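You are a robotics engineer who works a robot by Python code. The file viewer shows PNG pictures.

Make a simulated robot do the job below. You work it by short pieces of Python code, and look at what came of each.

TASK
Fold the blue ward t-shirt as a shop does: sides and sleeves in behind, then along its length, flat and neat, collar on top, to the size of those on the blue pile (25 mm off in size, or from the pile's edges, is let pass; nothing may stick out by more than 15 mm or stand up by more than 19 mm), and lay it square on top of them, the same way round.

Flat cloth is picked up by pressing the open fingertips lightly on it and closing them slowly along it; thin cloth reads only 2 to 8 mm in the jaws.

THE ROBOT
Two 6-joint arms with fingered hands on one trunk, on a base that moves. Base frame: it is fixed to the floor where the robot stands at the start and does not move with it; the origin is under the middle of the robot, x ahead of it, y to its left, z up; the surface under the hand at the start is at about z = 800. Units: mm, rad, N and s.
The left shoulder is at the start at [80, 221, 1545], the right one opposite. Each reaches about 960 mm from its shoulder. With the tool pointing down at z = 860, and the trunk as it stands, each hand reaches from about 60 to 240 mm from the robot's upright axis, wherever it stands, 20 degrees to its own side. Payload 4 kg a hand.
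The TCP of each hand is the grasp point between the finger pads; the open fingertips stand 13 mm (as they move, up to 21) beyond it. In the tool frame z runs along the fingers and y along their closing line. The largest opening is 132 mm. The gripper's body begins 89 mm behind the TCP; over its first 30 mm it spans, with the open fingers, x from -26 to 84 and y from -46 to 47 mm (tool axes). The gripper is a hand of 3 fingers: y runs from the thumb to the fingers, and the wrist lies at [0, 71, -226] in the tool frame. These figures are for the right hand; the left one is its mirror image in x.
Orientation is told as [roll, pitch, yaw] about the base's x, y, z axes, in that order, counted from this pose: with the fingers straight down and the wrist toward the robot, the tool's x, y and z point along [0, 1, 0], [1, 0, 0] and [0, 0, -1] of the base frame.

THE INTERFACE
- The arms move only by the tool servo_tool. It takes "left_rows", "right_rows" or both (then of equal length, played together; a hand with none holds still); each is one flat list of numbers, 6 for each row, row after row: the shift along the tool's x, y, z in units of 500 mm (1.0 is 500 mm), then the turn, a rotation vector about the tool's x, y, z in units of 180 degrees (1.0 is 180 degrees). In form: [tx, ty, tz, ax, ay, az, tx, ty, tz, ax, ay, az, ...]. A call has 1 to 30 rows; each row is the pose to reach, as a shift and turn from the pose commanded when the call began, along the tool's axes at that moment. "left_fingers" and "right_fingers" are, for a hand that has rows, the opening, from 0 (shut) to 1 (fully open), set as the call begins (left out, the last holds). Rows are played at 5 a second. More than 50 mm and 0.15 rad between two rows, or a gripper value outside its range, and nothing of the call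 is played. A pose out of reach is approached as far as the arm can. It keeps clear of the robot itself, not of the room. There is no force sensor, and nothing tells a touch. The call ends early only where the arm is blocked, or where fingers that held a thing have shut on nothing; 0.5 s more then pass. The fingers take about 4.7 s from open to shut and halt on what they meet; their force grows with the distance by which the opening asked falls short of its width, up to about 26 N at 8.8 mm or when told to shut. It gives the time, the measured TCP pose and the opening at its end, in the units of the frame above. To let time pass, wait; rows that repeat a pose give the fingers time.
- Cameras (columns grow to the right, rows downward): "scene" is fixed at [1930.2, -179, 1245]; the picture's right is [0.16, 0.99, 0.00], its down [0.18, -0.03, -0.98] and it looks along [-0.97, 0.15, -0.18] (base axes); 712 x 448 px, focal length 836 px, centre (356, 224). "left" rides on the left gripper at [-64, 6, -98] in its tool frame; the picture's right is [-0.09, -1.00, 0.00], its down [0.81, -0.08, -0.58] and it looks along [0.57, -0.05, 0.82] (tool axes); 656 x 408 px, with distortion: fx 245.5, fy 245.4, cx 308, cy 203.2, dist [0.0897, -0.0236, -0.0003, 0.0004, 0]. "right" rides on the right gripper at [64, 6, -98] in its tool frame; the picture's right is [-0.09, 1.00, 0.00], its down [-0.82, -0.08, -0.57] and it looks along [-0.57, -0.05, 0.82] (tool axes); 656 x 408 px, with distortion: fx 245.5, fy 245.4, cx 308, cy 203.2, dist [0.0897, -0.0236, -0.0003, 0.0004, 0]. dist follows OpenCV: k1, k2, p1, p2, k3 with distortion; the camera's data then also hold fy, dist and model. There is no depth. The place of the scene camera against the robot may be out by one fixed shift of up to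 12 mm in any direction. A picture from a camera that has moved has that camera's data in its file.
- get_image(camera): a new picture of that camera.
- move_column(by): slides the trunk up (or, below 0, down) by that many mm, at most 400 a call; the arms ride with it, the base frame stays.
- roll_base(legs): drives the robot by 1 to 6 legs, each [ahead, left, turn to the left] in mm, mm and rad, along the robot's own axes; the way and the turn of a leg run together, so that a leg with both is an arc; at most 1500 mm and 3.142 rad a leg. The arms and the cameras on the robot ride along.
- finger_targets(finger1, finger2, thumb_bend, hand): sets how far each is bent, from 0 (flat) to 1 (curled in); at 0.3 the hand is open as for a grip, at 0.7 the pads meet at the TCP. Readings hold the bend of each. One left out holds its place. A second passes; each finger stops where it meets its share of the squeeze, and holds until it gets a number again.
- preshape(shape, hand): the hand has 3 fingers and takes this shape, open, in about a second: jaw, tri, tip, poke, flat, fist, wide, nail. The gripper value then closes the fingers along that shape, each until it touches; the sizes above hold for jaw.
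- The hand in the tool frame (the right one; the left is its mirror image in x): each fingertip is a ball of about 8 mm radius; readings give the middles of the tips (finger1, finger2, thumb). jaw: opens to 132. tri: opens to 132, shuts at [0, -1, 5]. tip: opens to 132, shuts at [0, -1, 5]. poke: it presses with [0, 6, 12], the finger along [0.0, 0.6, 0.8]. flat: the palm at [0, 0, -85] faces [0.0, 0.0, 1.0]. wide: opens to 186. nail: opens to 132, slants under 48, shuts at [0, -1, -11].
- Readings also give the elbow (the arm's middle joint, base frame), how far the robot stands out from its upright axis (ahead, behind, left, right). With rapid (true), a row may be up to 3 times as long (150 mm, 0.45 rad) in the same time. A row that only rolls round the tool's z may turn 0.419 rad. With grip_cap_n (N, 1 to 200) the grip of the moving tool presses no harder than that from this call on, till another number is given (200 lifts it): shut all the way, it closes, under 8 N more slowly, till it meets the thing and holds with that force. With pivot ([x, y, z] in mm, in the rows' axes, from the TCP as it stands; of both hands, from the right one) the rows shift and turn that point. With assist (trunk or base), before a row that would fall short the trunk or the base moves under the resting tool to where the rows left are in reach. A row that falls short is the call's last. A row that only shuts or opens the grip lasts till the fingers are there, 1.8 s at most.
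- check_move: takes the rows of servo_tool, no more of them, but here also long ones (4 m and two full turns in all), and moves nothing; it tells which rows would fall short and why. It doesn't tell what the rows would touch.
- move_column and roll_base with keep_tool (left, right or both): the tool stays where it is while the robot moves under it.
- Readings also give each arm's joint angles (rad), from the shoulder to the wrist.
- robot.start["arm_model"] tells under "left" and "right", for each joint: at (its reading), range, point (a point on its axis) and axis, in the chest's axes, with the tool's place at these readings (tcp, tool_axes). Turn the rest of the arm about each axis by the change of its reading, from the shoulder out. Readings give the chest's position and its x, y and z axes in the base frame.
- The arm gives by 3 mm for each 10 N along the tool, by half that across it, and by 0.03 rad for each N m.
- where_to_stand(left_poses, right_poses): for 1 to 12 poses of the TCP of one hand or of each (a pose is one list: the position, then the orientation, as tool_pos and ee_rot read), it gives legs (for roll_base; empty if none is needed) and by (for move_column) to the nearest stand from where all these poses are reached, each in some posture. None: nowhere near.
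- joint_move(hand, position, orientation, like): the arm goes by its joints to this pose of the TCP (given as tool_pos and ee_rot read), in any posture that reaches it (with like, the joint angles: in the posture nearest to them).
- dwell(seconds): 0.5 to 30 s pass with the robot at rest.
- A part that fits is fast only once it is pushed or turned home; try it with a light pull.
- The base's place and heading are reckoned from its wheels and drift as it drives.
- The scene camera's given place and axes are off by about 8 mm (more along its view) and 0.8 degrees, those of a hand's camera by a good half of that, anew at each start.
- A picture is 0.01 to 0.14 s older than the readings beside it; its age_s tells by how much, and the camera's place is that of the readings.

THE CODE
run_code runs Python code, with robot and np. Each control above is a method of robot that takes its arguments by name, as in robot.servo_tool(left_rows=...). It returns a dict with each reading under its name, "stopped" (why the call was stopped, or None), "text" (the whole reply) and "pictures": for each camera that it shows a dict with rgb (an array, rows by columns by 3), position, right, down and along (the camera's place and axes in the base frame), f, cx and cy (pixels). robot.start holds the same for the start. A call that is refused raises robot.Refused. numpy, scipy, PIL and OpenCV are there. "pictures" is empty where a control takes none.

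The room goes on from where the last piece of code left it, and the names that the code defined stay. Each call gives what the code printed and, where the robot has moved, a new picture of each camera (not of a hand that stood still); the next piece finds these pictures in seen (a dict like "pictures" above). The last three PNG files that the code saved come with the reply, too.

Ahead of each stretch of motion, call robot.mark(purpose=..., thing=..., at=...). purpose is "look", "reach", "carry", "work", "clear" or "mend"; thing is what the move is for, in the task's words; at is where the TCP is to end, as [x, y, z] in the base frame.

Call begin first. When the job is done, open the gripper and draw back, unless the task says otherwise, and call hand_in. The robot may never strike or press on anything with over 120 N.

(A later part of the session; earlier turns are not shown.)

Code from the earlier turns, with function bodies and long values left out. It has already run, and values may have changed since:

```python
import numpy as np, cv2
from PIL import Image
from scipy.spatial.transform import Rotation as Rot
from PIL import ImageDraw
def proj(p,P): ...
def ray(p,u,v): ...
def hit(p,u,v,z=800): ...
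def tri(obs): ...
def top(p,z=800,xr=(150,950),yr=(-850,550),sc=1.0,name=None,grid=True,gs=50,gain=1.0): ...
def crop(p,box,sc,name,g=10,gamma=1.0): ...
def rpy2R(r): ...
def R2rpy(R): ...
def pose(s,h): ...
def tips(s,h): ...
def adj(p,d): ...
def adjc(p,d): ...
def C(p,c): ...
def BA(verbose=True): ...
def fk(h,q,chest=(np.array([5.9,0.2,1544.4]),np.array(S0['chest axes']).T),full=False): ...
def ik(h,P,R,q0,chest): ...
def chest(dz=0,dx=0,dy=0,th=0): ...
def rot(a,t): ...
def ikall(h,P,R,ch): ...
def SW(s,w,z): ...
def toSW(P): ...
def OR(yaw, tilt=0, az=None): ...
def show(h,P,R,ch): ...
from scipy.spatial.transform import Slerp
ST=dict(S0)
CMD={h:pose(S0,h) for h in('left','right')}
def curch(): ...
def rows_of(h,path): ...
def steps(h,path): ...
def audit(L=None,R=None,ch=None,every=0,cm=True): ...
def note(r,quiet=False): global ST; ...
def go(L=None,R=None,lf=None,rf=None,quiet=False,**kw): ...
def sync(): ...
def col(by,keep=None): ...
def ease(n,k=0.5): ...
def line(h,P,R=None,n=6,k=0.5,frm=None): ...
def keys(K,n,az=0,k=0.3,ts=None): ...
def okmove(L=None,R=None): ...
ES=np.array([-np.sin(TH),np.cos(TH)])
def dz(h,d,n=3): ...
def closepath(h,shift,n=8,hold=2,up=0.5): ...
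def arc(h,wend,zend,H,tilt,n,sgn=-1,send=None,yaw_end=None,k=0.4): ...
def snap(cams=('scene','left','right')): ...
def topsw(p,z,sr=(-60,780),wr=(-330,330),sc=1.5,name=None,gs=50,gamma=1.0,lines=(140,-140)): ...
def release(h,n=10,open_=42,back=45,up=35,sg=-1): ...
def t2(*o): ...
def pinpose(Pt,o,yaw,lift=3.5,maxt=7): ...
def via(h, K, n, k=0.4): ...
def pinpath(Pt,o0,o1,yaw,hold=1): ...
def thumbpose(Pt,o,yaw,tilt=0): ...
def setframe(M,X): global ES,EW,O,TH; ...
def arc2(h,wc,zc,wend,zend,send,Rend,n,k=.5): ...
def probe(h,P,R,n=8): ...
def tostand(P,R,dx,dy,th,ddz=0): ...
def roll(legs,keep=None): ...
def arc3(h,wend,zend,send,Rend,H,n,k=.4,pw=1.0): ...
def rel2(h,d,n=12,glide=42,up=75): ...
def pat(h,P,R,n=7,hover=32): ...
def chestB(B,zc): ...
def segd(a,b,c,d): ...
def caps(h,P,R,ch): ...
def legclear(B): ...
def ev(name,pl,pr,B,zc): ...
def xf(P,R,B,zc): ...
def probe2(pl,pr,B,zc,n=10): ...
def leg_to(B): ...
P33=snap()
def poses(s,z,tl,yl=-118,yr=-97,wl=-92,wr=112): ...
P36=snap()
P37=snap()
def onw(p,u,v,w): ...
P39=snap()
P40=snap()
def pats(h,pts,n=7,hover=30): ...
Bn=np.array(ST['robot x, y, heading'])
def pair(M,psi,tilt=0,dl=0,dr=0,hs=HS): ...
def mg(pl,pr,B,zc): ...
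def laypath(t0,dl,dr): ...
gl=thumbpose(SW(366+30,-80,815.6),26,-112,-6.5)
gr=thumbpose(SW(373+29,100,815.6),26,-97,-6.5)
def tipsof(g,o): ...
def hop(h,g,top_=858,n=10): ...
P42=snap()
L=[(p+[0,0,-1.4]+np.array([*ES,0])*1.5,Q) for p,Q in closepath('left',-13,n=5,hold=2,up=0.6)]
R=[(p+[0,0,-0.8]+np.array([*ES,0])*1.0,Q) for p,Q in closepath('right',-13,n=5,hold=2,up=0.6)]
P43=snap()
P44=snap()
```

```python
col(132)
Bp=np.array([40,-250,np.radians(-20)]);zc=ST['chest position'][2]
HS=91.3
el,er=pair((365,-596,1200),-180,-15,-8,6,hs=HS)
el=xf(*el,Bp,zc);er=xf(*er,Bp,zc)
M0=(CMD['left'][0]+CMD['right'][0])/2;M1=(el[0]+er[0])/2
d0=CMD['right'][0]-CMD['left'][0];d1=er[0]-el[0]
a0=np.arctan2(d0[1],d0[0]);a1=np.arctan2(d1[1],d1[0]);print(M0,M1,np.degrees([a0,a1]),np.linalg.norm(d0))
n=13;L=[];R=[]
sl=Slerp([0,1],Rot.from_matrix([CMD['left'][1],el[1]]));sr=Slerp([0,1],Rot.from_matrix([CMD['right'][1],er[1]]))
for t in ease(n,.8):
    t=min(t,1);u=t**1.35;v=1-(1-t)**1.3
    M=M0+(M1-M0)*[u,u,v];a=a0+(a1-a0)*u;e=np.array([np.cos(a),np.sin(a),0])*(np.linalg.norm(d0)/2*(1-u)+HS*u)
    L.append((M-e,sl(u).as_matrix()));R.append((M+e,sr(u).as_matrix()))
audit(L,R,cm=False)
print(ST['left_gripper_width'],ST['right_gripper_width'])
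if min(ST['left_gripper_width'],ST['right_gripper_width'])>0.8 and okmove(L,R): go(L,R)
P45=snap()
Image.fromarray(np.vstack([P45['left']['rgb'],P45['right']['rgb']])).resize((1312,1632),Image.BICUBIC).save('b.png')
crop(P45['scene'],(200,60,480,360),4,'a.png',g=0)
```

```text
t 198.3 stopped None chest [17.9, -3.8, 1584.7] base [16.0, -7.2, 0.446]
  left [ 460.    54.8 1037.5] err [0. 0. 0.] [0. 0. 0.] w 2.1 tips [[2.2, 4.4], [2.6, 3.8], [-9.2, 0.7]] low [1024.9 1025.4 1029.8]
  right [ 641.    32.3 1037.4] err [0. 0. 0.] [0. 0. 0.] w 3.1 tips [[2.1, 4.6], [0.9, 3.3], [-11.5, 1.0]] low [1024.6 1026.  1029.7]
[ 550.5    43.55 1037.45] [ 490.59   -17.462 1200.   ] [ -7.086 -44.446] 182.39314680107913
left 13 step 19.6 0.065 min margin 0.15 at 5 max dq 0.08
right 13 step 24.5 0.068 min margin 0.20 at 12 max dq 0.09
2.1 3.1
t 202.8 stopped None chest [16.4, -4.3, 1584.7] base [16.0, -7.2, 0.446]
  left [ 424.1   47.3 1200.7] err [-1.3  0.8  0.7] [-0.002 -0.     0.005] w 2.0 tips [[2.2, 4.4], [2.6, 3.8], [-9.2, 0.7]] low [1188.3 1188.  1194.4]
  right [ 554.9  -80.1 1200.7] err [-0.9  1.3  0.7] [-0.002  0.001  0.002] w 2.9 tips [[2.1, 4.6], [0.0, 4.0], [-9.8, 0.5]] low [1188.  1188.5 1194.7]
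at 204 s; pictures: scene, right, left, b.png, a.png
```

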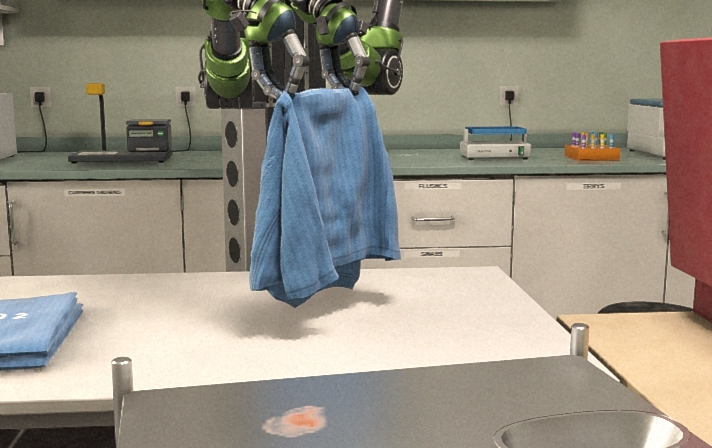

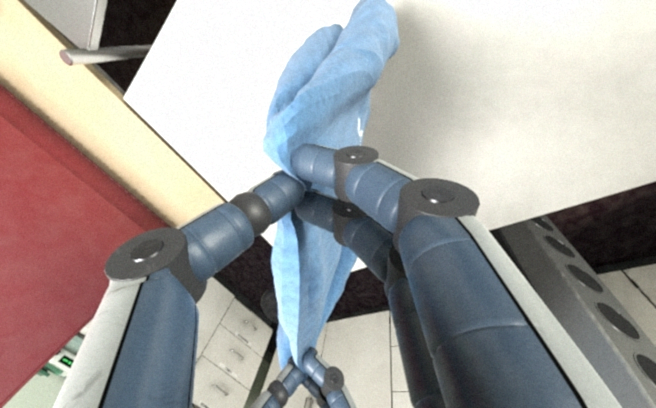

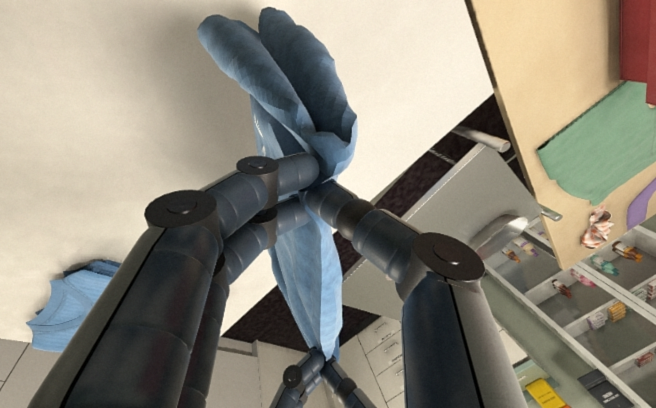

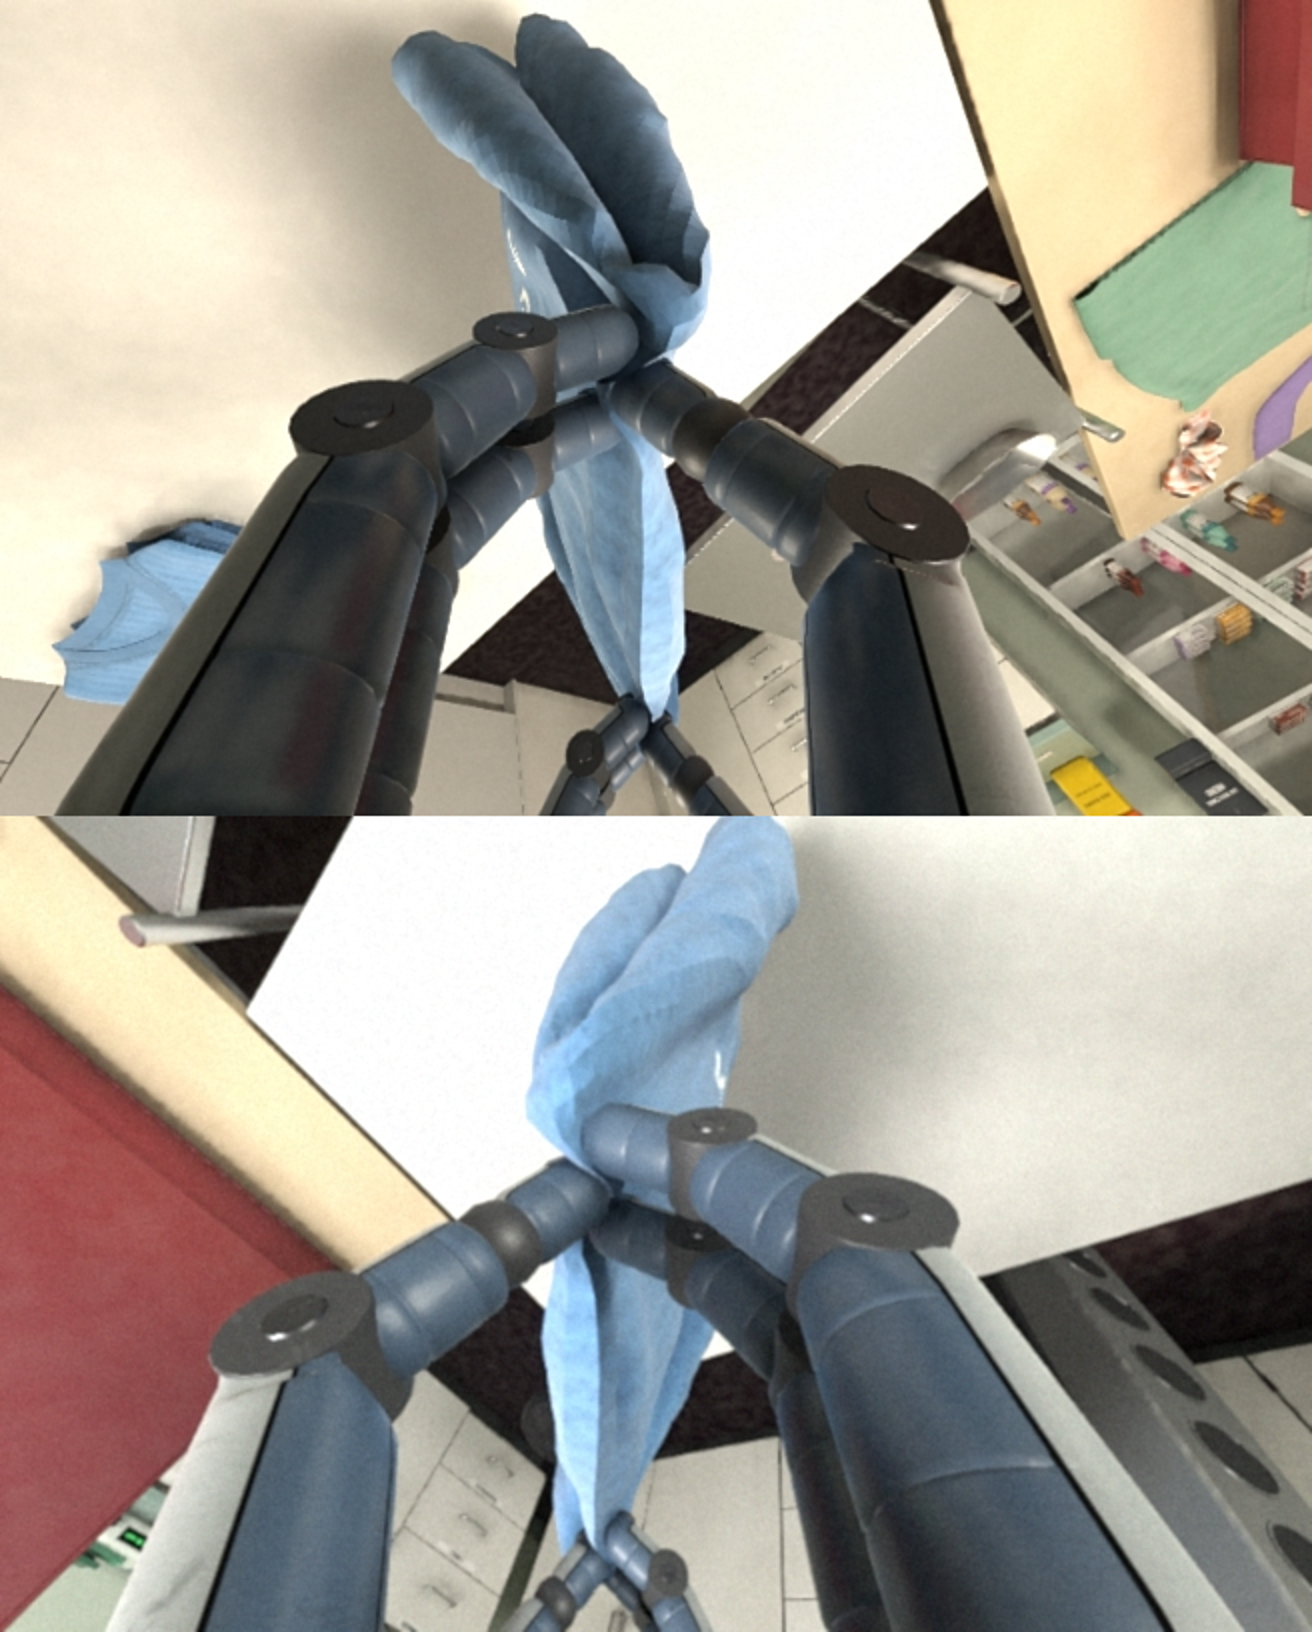

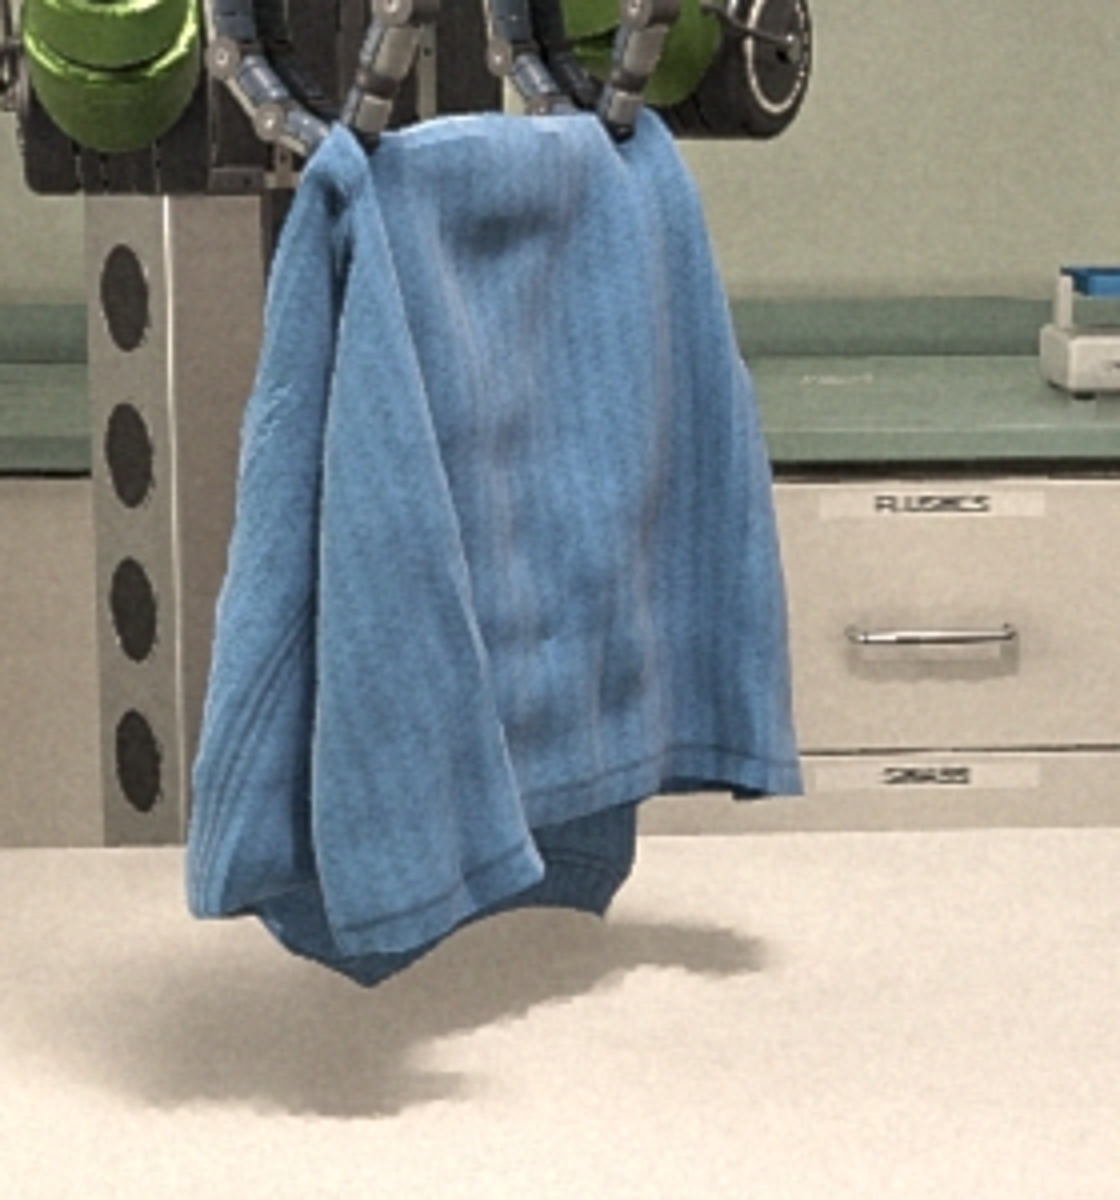

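```python
pl,pr,ps=C(P45['left'],'left'),C(P45['right'],'right'),C(P45['scene'],'scene')
gL,gR=np.array(ST['left_tool_pos']),np.array(ST['right_tool_pos']);Mm=(gL+gR)/2;U=(gR-gL)/np.linalg.norm(gR-gL);N=np.array([-U[1],U[0],0])  # N: thumb side
def loc(X): return np.round([(X-Mm)@U,(X-Mm)@N,X[2]-Mm[2]])
def onu(p,u,v,a):
    d=ray(p,u,v);o=p['position'];t=(a-(o-Mm)@U)/(d@U);return loc(o+d*t)
for nm,uv,a in[('far shoulder',(249,289),115),('far hem',(284,298),120),('far tip',(293,307),58),('near tip',(351,289),-90),('near hem',(400,258),-125),('bulge',(335,277),50),('bulge',(335,277),70)]:
    print(nm,onu(ps,*uv,a))
for nm,o in[('far hem',[(ps,284,298),(pr,338,27)]),('near hem',[(ps,400,258),(pl,268,8)])]:
    X,e=tri(o);print(nm,loc(X),e)
print([proj(ps,t).round() for t in tips(ST,'right')],[proj(ps,t).round() for t in tips(ST,'left')])
def drawpts(p,pts,sc=2):
    I=Image.fromarray(p['rgb']).resize((p['rgb'].shape[1]*sc,p['rgb'].shape[0]*sc),Image.BICUBIC);d=ImageDraw.Draw(I)
    for X in pts:
        u,v=proj(p,X);d.ellipse([(u+.5)*sc-2,(v+.5)*sc-2,(u+.5)*sc+2,(v+.5)*sc+2],fill=(255,0,0))
    return I
pts=[Mm+U*a+[0,0,-h] for a in np.linspace(-130,130,11) for h in(0,160,320)]
Image.fromarray(np.vstack([np.array(drawpts(pl,pts))[:,200:1100],np.array(drawpts(pr,pts))[:,200:1100]])).save('b.png')
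drawpts(ps,pts,3).crop((600,200,1400,1050)).save('a.png')
```

```text
far shoulder [ 115.  -69. -337.]
far hem [ 120.   15. -339.]
far tip [  58.  -17. -375.]
near tip [ -90.    3. -371.]
near hem [-125.   90. -306.]
bulge [  50.   69. -309.]
bulge [  70.   84. -303.]
far hem [ 150.   42. -327.] [array([ 1. , -0.2]), array([ 1. , -1.1])]
near hem [-177.   47. -323.] [array([-4.4,  0.6]), array([ 5. , -5.1])]
[array([281.,  96.]), array([290.,  96.]), array([290.,  92.])] [array([354.,  93.]), array([345.,  93.]), array([353.,  90.])]
at 204 s; pictures: b.png, a.png
```

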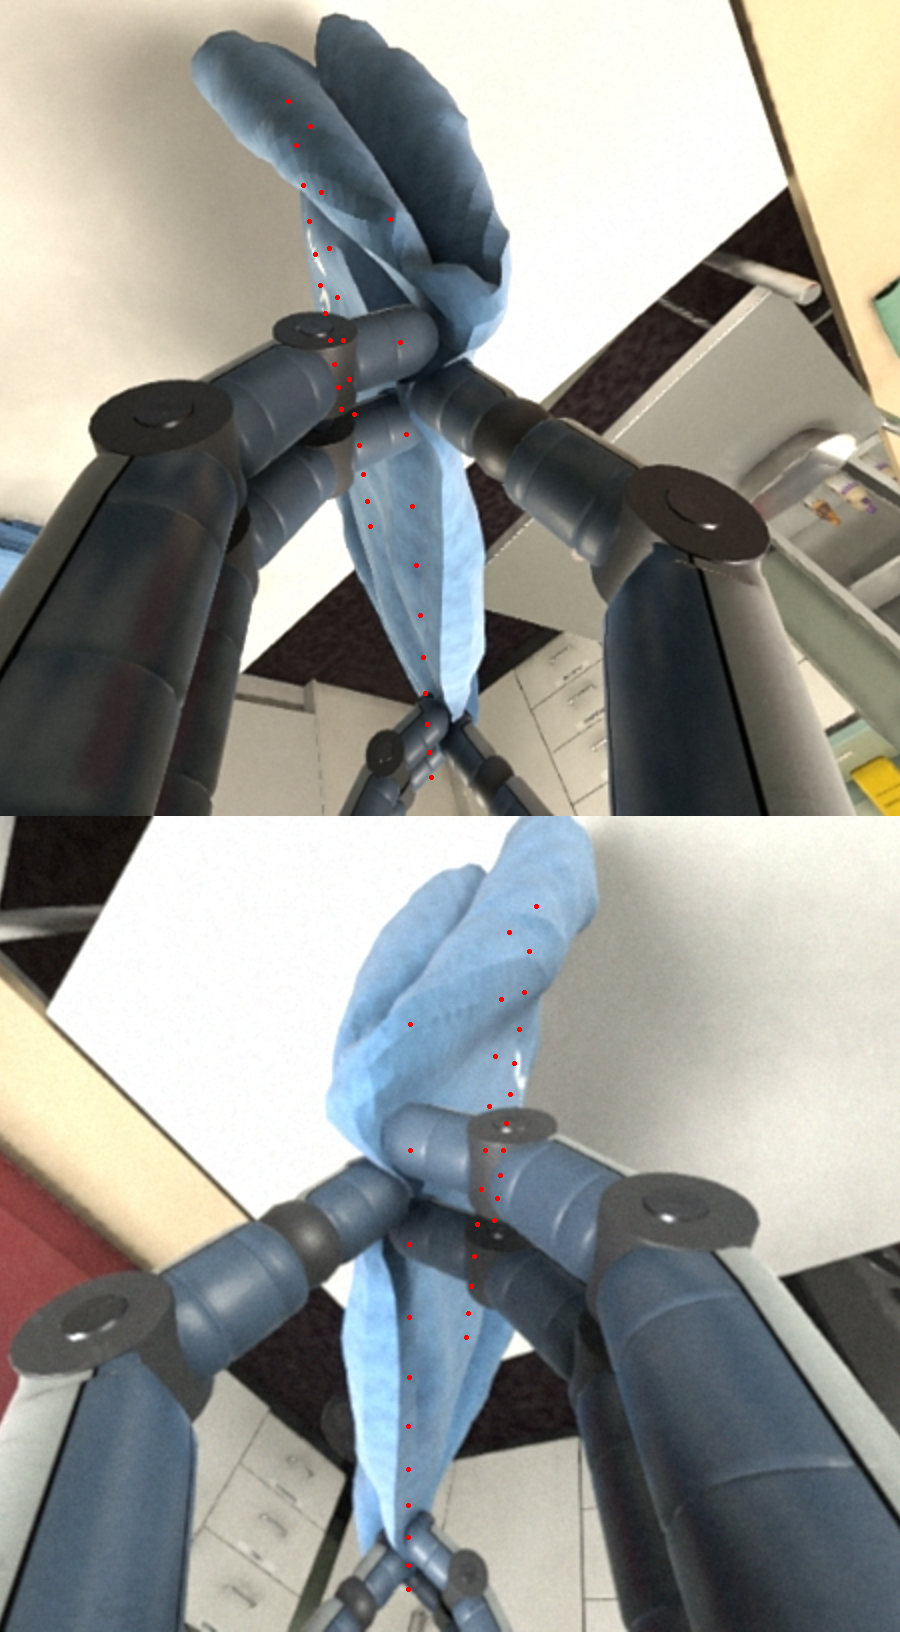

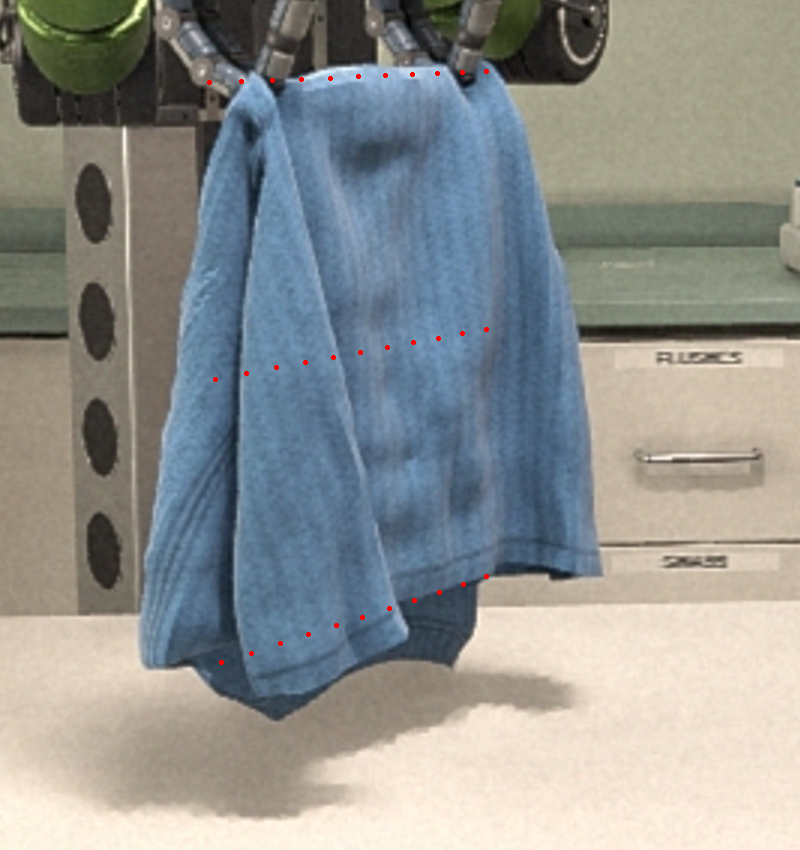

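```python
from scipy import ndimage as ndi
def blue(p,thr=12):
    a=ndi.gaussian_filter(p['rgb'].astype(float),(0.6,0.6,0));return (a[...,2]-a[...,0]>thr)
us=np.arange(-260,261,4);ns=np.arange(-150,151,4);hs_=np.arange(0,400,10)
UU,NN=np.meshgrid(us,ns)
ms={c:(C(P45[c],c),blue(P45[c])) for c in('scene','left','right')}
ims=[]
for h in(40,100,160,220,280,320):
    X=Mm+UU[...,None]*U+NN[...,None]*N+[0,0,-h];im=np.zeros(UU.shape+(3,),np.uint8)
    for k,(c,(p,m)) in enumerate(ms.items()):
        uv=proj(p,X);u=np.round(uv[...,0]).astype(int);v=np.round(uv[...,1]).astype(int);ins=(u>=0)&(u<m.shape[1])&(v>=0)&(v<m.shape[0])
        val=np.where(ins,m[np.clip(v,0,m.shape[0]-1),np.clip(u,0,m.shape[1]-1)]|((c!='scene')&(v>150)&(p['rgb'][np.clip(v,0,m.shape[0]-1),np.clip(u,0,m.shape[1]-1)].max(-1)<110)),True)
        im[...,k]=val*255
    I=Image.fromarray(im[::-1]).resize((len(us)*4,len(ns)*4),Image.NEAREST);d=ImageDraw.Draw(I)
    for a in(-150,-130,0,130,150): d.line([(a+262,0),(a+262,400)],fill=(128,128,128))
    d.line([(0,152),(600,152)],fill=(128,128,128));d.text((4,4),str(h),fill=(128,128,128));ims.append(np.array(I))
Image.fromarray(np.vstack([np.hstack(ims[:3]),np.hstack(ims[3:])])).save('a.png')
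top(ps,801.7,(150,800),(-300,300),1.5,'b.png')
crop(P45['scene'],(235,190,415,345),7,'c.png',g=0,gamma=0.7)
```

```text
at 204 s; pictures: a.png, b.png, c.png
```

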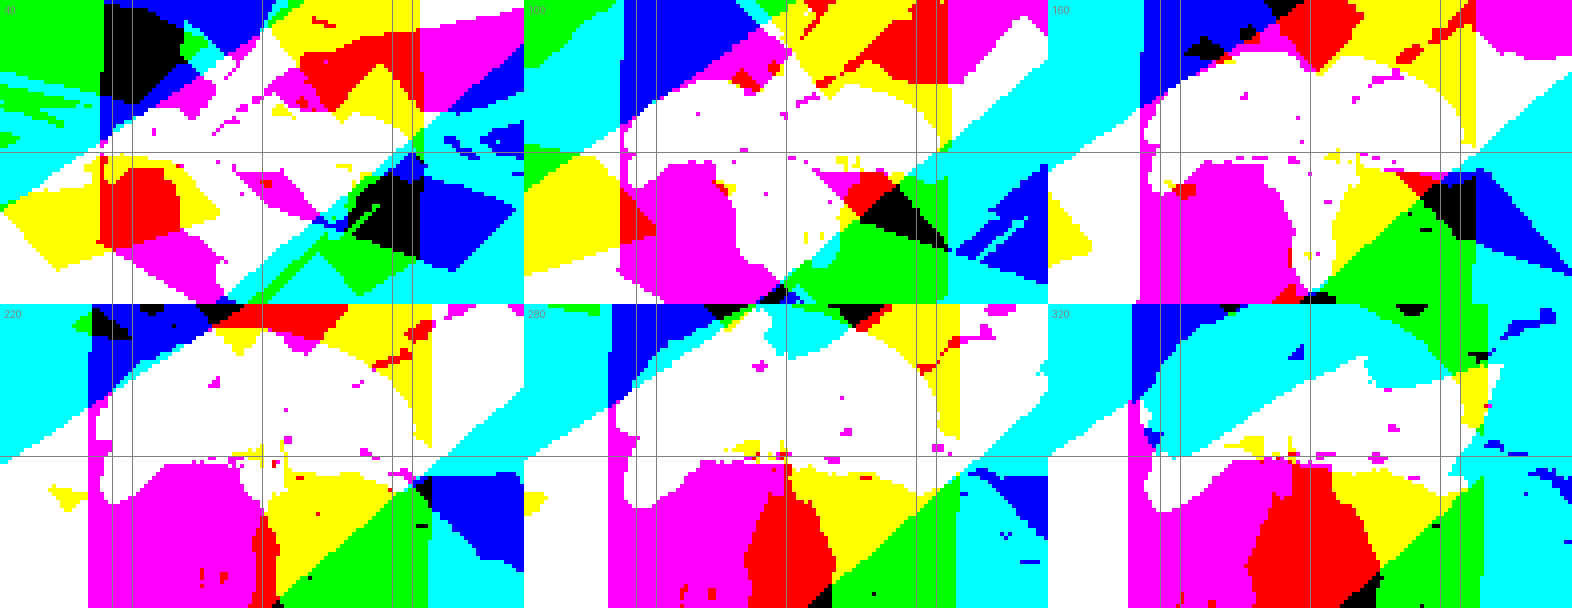

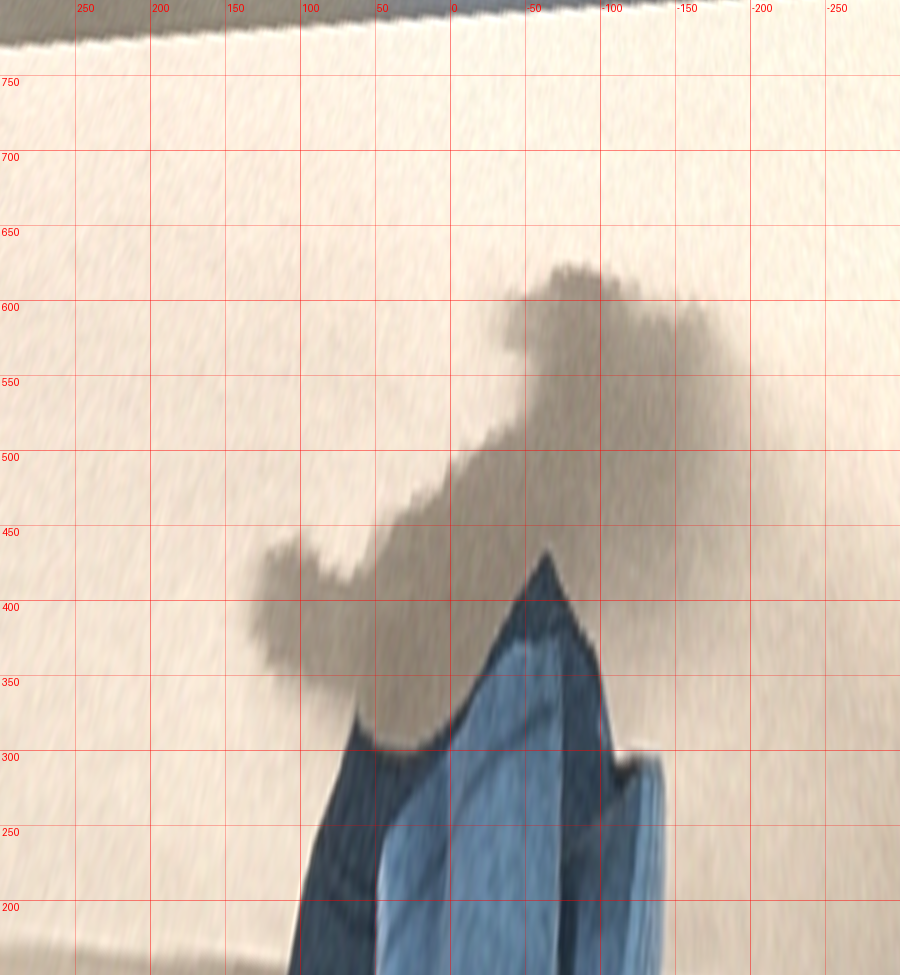

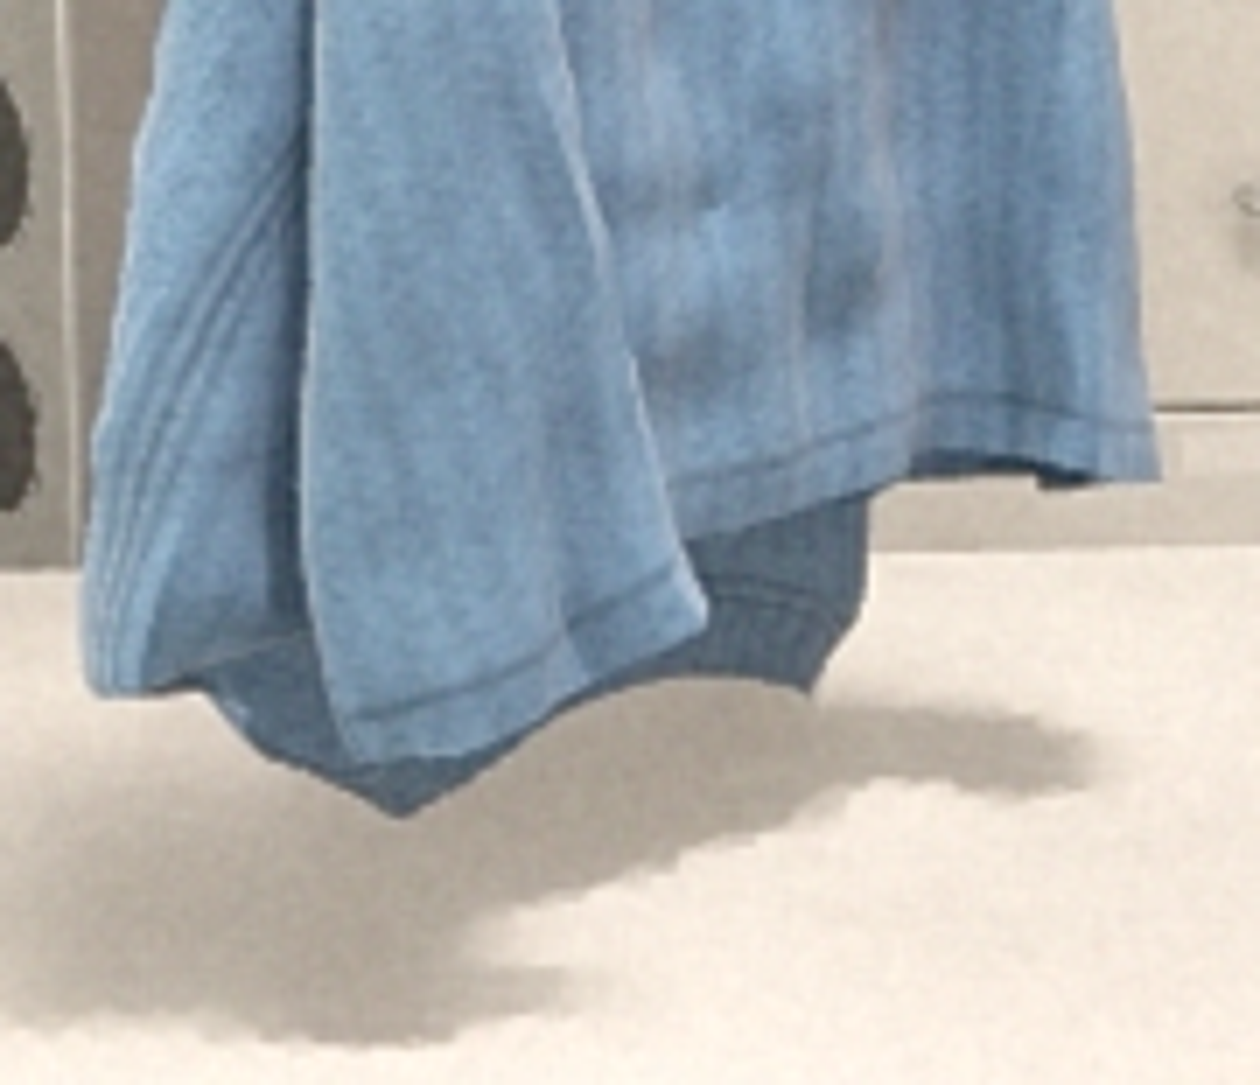

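```python
ims=[]
for nm,P,c in[('33L',P33,'left'),('33R',P33,'right'),('36R',P36,'right'),('37R',P37,'right'),('40R',P40,'right'),('44R',P44,'right'),('45R',P45,'right'),('39R',P39,'right')]:
    p=C(P[c],c);I=Image.fromarray((255*(p['rgb']/255.)**0.6).astype(np.uint8));d=ImageDraw.Draw(I);d.text((5,5),nm,fill=(255,0,0))
    for z,colr in((0,(255,0,0)),(801.7,(0,160,0))):
        pts=[(x,y,z) for x in(-700,-500,-300,-100) for y in(-600,-400,-200,0,200)] if z==0 else [(96+80*t,-744+1167*t,z) for t in np.linspace(0,1,15)]
        for X in pts:
            v=np.array(X)-p['position']
            if v@p['along']>0.45*np.linalg.norm(v):
                u,w=proj(p,np.array(X,float));d.ellipse([u-2,w-2,u+2,w+2],fill=colr)
    ims.append(np.array(I))
Image.fromarray(np.vstack([np.hstack(ims[i:i+2]) for i in range(0,8,2)])).save('a.png')
Image.fromarray(robot.start['pictures']['scene']['rgb']).resize((1424,896),Image.BICUBIC).save('b.png')
Image.fromarray(np.vstack([(255*(robot.start['pictures'][c]['rgb']/255.)**0.6).astype(np.uint8) for c in('left','right')])).resize((984,1224),Image.BICUBIC).save('c.png')
```

```text
at 204 s; pictures: a.png, b.png, c.png
```

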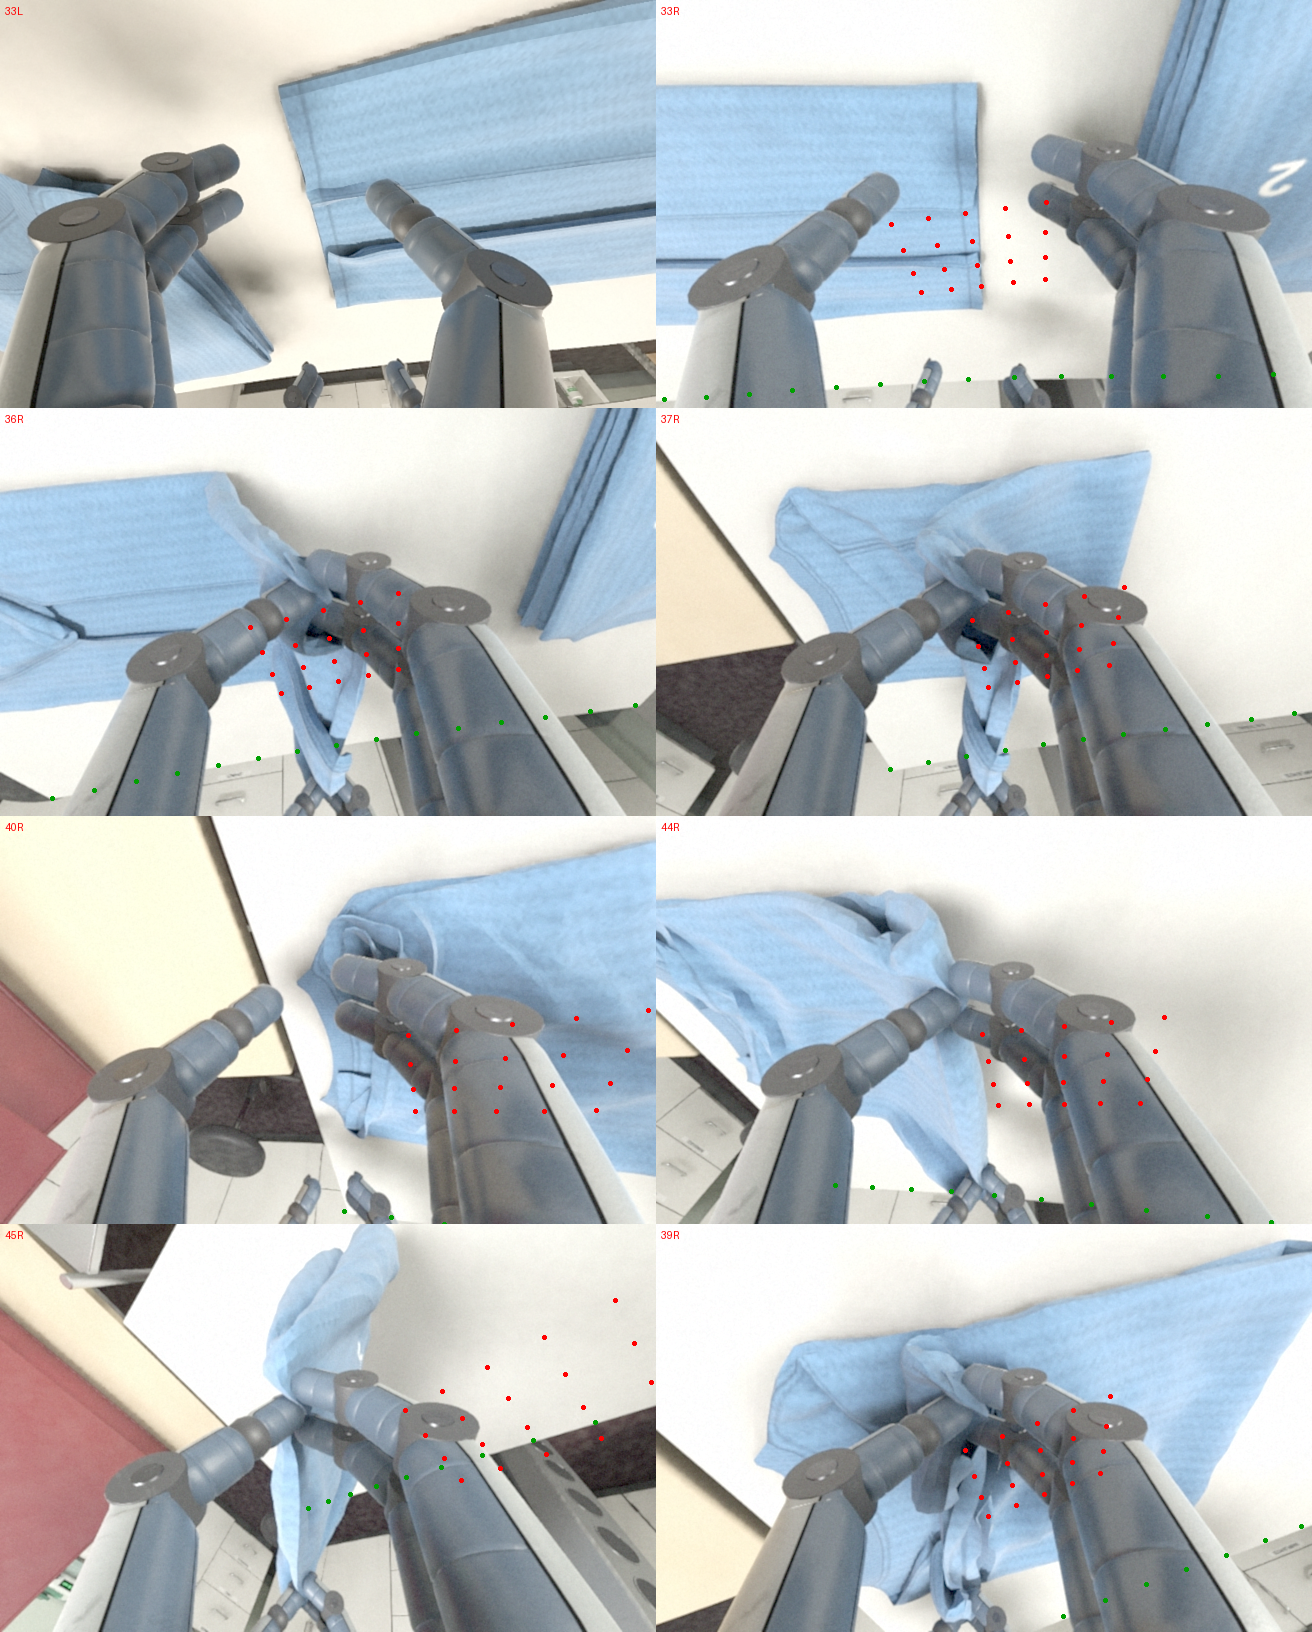

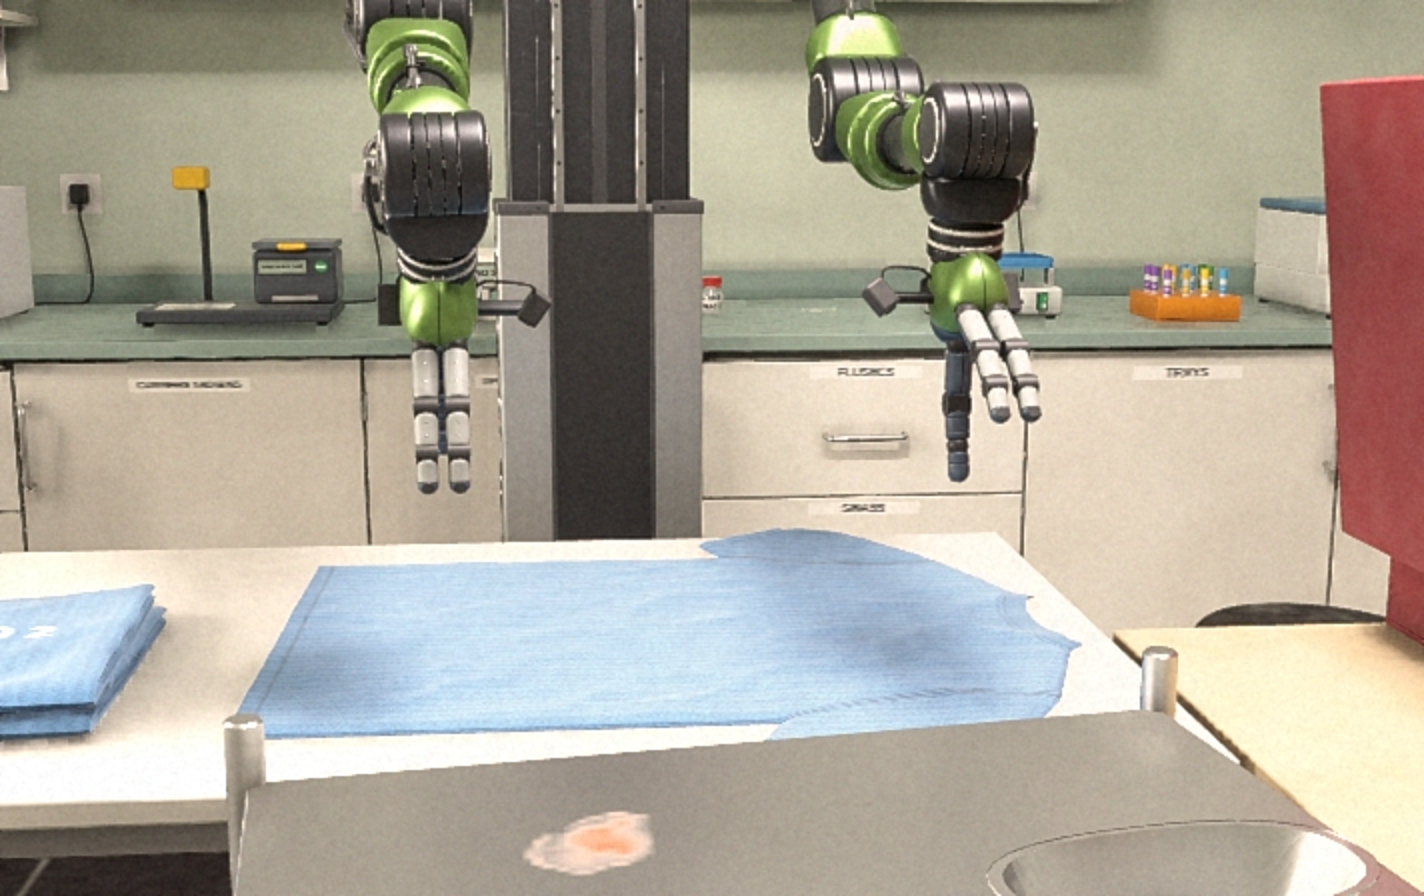

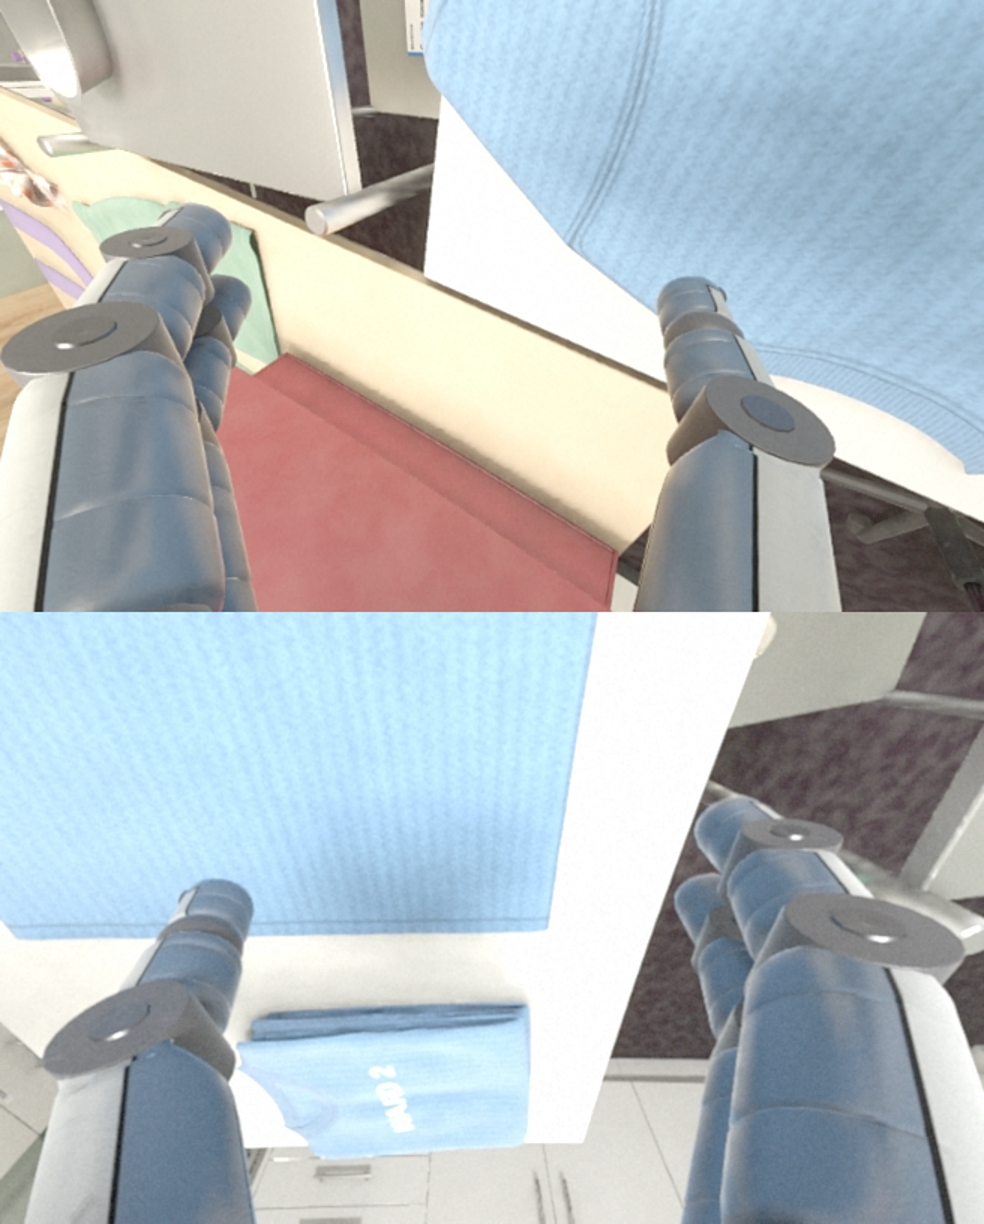

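```python
b0=np.array(ST['robot x, y, heading'])
def R2(a): return np.array([[np.cos(a),-np.sin(a)],[np.sin(a),np.cos(a)]])
rel=R2(-b0[2])@(Mm[:2]-b0[:2]);th=np.radians(-21.5)
S1=np.array([*(np.array([-12,-556])-R2(th)@rel),th]);print(rel,S1)
lg=leg_to(S1);print(lg)
for f in np.linspace(0,1,9):
    a=lg[2]*f;V=np.eye(2)*f if abs(a)<1e-6 else np.array([[np.sin(a),-(1-np.cos(a))],[1-np.cos(a),np.sin(a)]])/lg[2]
    b=b0[:2]+R2(b0[2])@V@lg[:2];h=b0[2]+a;m=b+R2(h)@rel;u=R2(a)@U[:2];n_=R2(a)@N[:2]
    print(round(f,2),b.round(),round(np.degrees(h)),'mid',m.round(),'tip',(m+58*u).round(),'side',(m+165*u).round(),'bulge',(m+70*u+85*n_).round(),legclear(np.array([*b,h])))
for zc in(1440,1400,1380):
    print(zc,[tuple(np.round(mg(*pair(M,ps_,t,-7,6,hs=HS),S1,zc),2).tolist()) for M,ps_,t in[((-12,-556,zc-385),-181.5,-15),((10,-557,900),-183,-5),((60,-560,842),-183,5),((140,-568,836),-183,10),((250,-585,880),-182,10)]])
    S2=S1+[385,0,0]
    print('   ',[tuple(np.round(mg(*pair(M,ps_,t,-7,6,hs=HS),S2,zc),2).tolist()) for M,ps_,t in[((640,-596,890),-180,10),((700,-596,865),-180,10),((745,-596,862),-180,-5)]],legclear(S2))
```

```text
[ 423.214 -212.549] [-327.866 -203.132   -0.375]
[-360.6300363320656, -188.91138671450682, -0.8212457891787809]
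0.0 [16. -7.] 26 mid [490. -16.] tip [531. -57.] side [ 608. -132.] bulge [599.  -4.] [366.  62.]
0.12 [-17. -46.] 20 mid [ 454. -104.] tip [ 491. -149.] side [ 559. -231.] bulge [ 564. -103.] [354. 108.]
0.25 [-53. -82.] 14 mid [ 409. -187.] tip [ 441. -236.] side [ 501. -324.] bulge [ 518. -198.] [331. 156.]
0.38 [ -93. -114.] 8 mid [ 356. -266.] tip [ 383. -317.] side [ 433. -411.] bulge [ 464. -288.] [296. 205.]
0.5 [-136. -141.] 2 mid [ 295. -338.] tip [ 317. -392.] side [ 357. -491.] bulge [ 400. -371.] [267. 254.]
0.62 [-181. -164.] -4 mid [ 227. -404.] tip [ 243. -460.] side [ 273. -563.] bulge [ 328. -448.] [255. 302.]
0.75 [-228. -182.] -10 mid [ 153. -463.] tip [ 163. -520.] side [ 183. -625.] bulge [ 249. -516.] [263. 350.]
0.88 [-278. -195.] -16 mid [  73. -514.] tip [  77. -572.] side [  86. -678.] bulge [ 163. -577.] [290. 397.]
1.0 [-328. -203.] -22 mid [ -12. -556.] tip [ -13. -614.] side [ -16. -721.] bulge [  71. -628.] [331. 443.]
1440 [(0.23, 0.19, 52.85), (0.52, 0.58, 48.49), (0.69, 0.53, 60.62), (0.76, 0.43, 63.11), (0.66, 0.42, 62.99)]
    [(0.7, 0.47, 62.96), (-9, -9, -99), (-9, -9, -99)] [134. 283.]
1400 [(0.23, 0.19, 52.85), (0.44, 0.48, 51.76), (0.59, 0.48, 61.72), (0.69, 0.4, 63.05), (0.61, 0.38, 62.93)]
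    [(0.66, 0.43, 62.91), (-9, -9, -99), (-9, -9, -99)] [134. 283.]
1380 [(0.23, 0.19, 52.85), (0.4, 0.44, 53.84), (0.54, 0.46, 62.54), (0.63, 0.38, 63.01), (0.59, 0.36, 62.91)]
    [(0.64, 0.41, 62.88), (-9, -9, -99), (0.55, 0.33, 62.93)] [134. 283.]
at 204 s; pictures: none, as the robot has not moved
```

```python
robot.mark(purpose='carry',thing='folded blue t-shirt to the table edge before the blue pile',at=[-14,-647,1200])
roll([lg])
P46=snap()
Image.fromarray(np.vstack([P46['left']['rgb'],P46['right']['rgb']])).resize((1312,1632),Image.BICUBIC).save('b.png')
crop(P46['scene'],(0,60,280,380),4,'a.png',g=0)
pl,pr,ps=C(P46['left'],'left'),C(P46['right'],'right'),C(P46['scene'],'scene')
A=top(pl,801.7,(-150,800),(-850,-350),1.2);B_=top(pr,801.7,(-150,800),(-850,-350),1.2)
Image.fromarray(np.hstack([np.array(A),np.array(B_)])).save('c.png')
```

```text
t 207.4 stopped None chest [-323.7, -198.9, 1584.7] base [-325.9, -195.7, -0.385]
  left [ -11.3 -466.2 1200.5] err [0. 0. 0.] [0. 0. 0.] w 2.0 tips [[2.2, 4.4], [2.6, 3.8], [-9.2, 0.7]] low [1188.1 1187.8 1194.2]
  right [ -17.7 -648.7 1200.8] err [0. 0. 0.] [0. 0. 0.] w 2.7 tips [[2.1, 4.6], [0.0, 4.0], [-9.8, 0.5]] low [1188.1 1188.6 1194.8]
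at 209 s; pictures: scene, right, left, b.png, a.png, c.png
```

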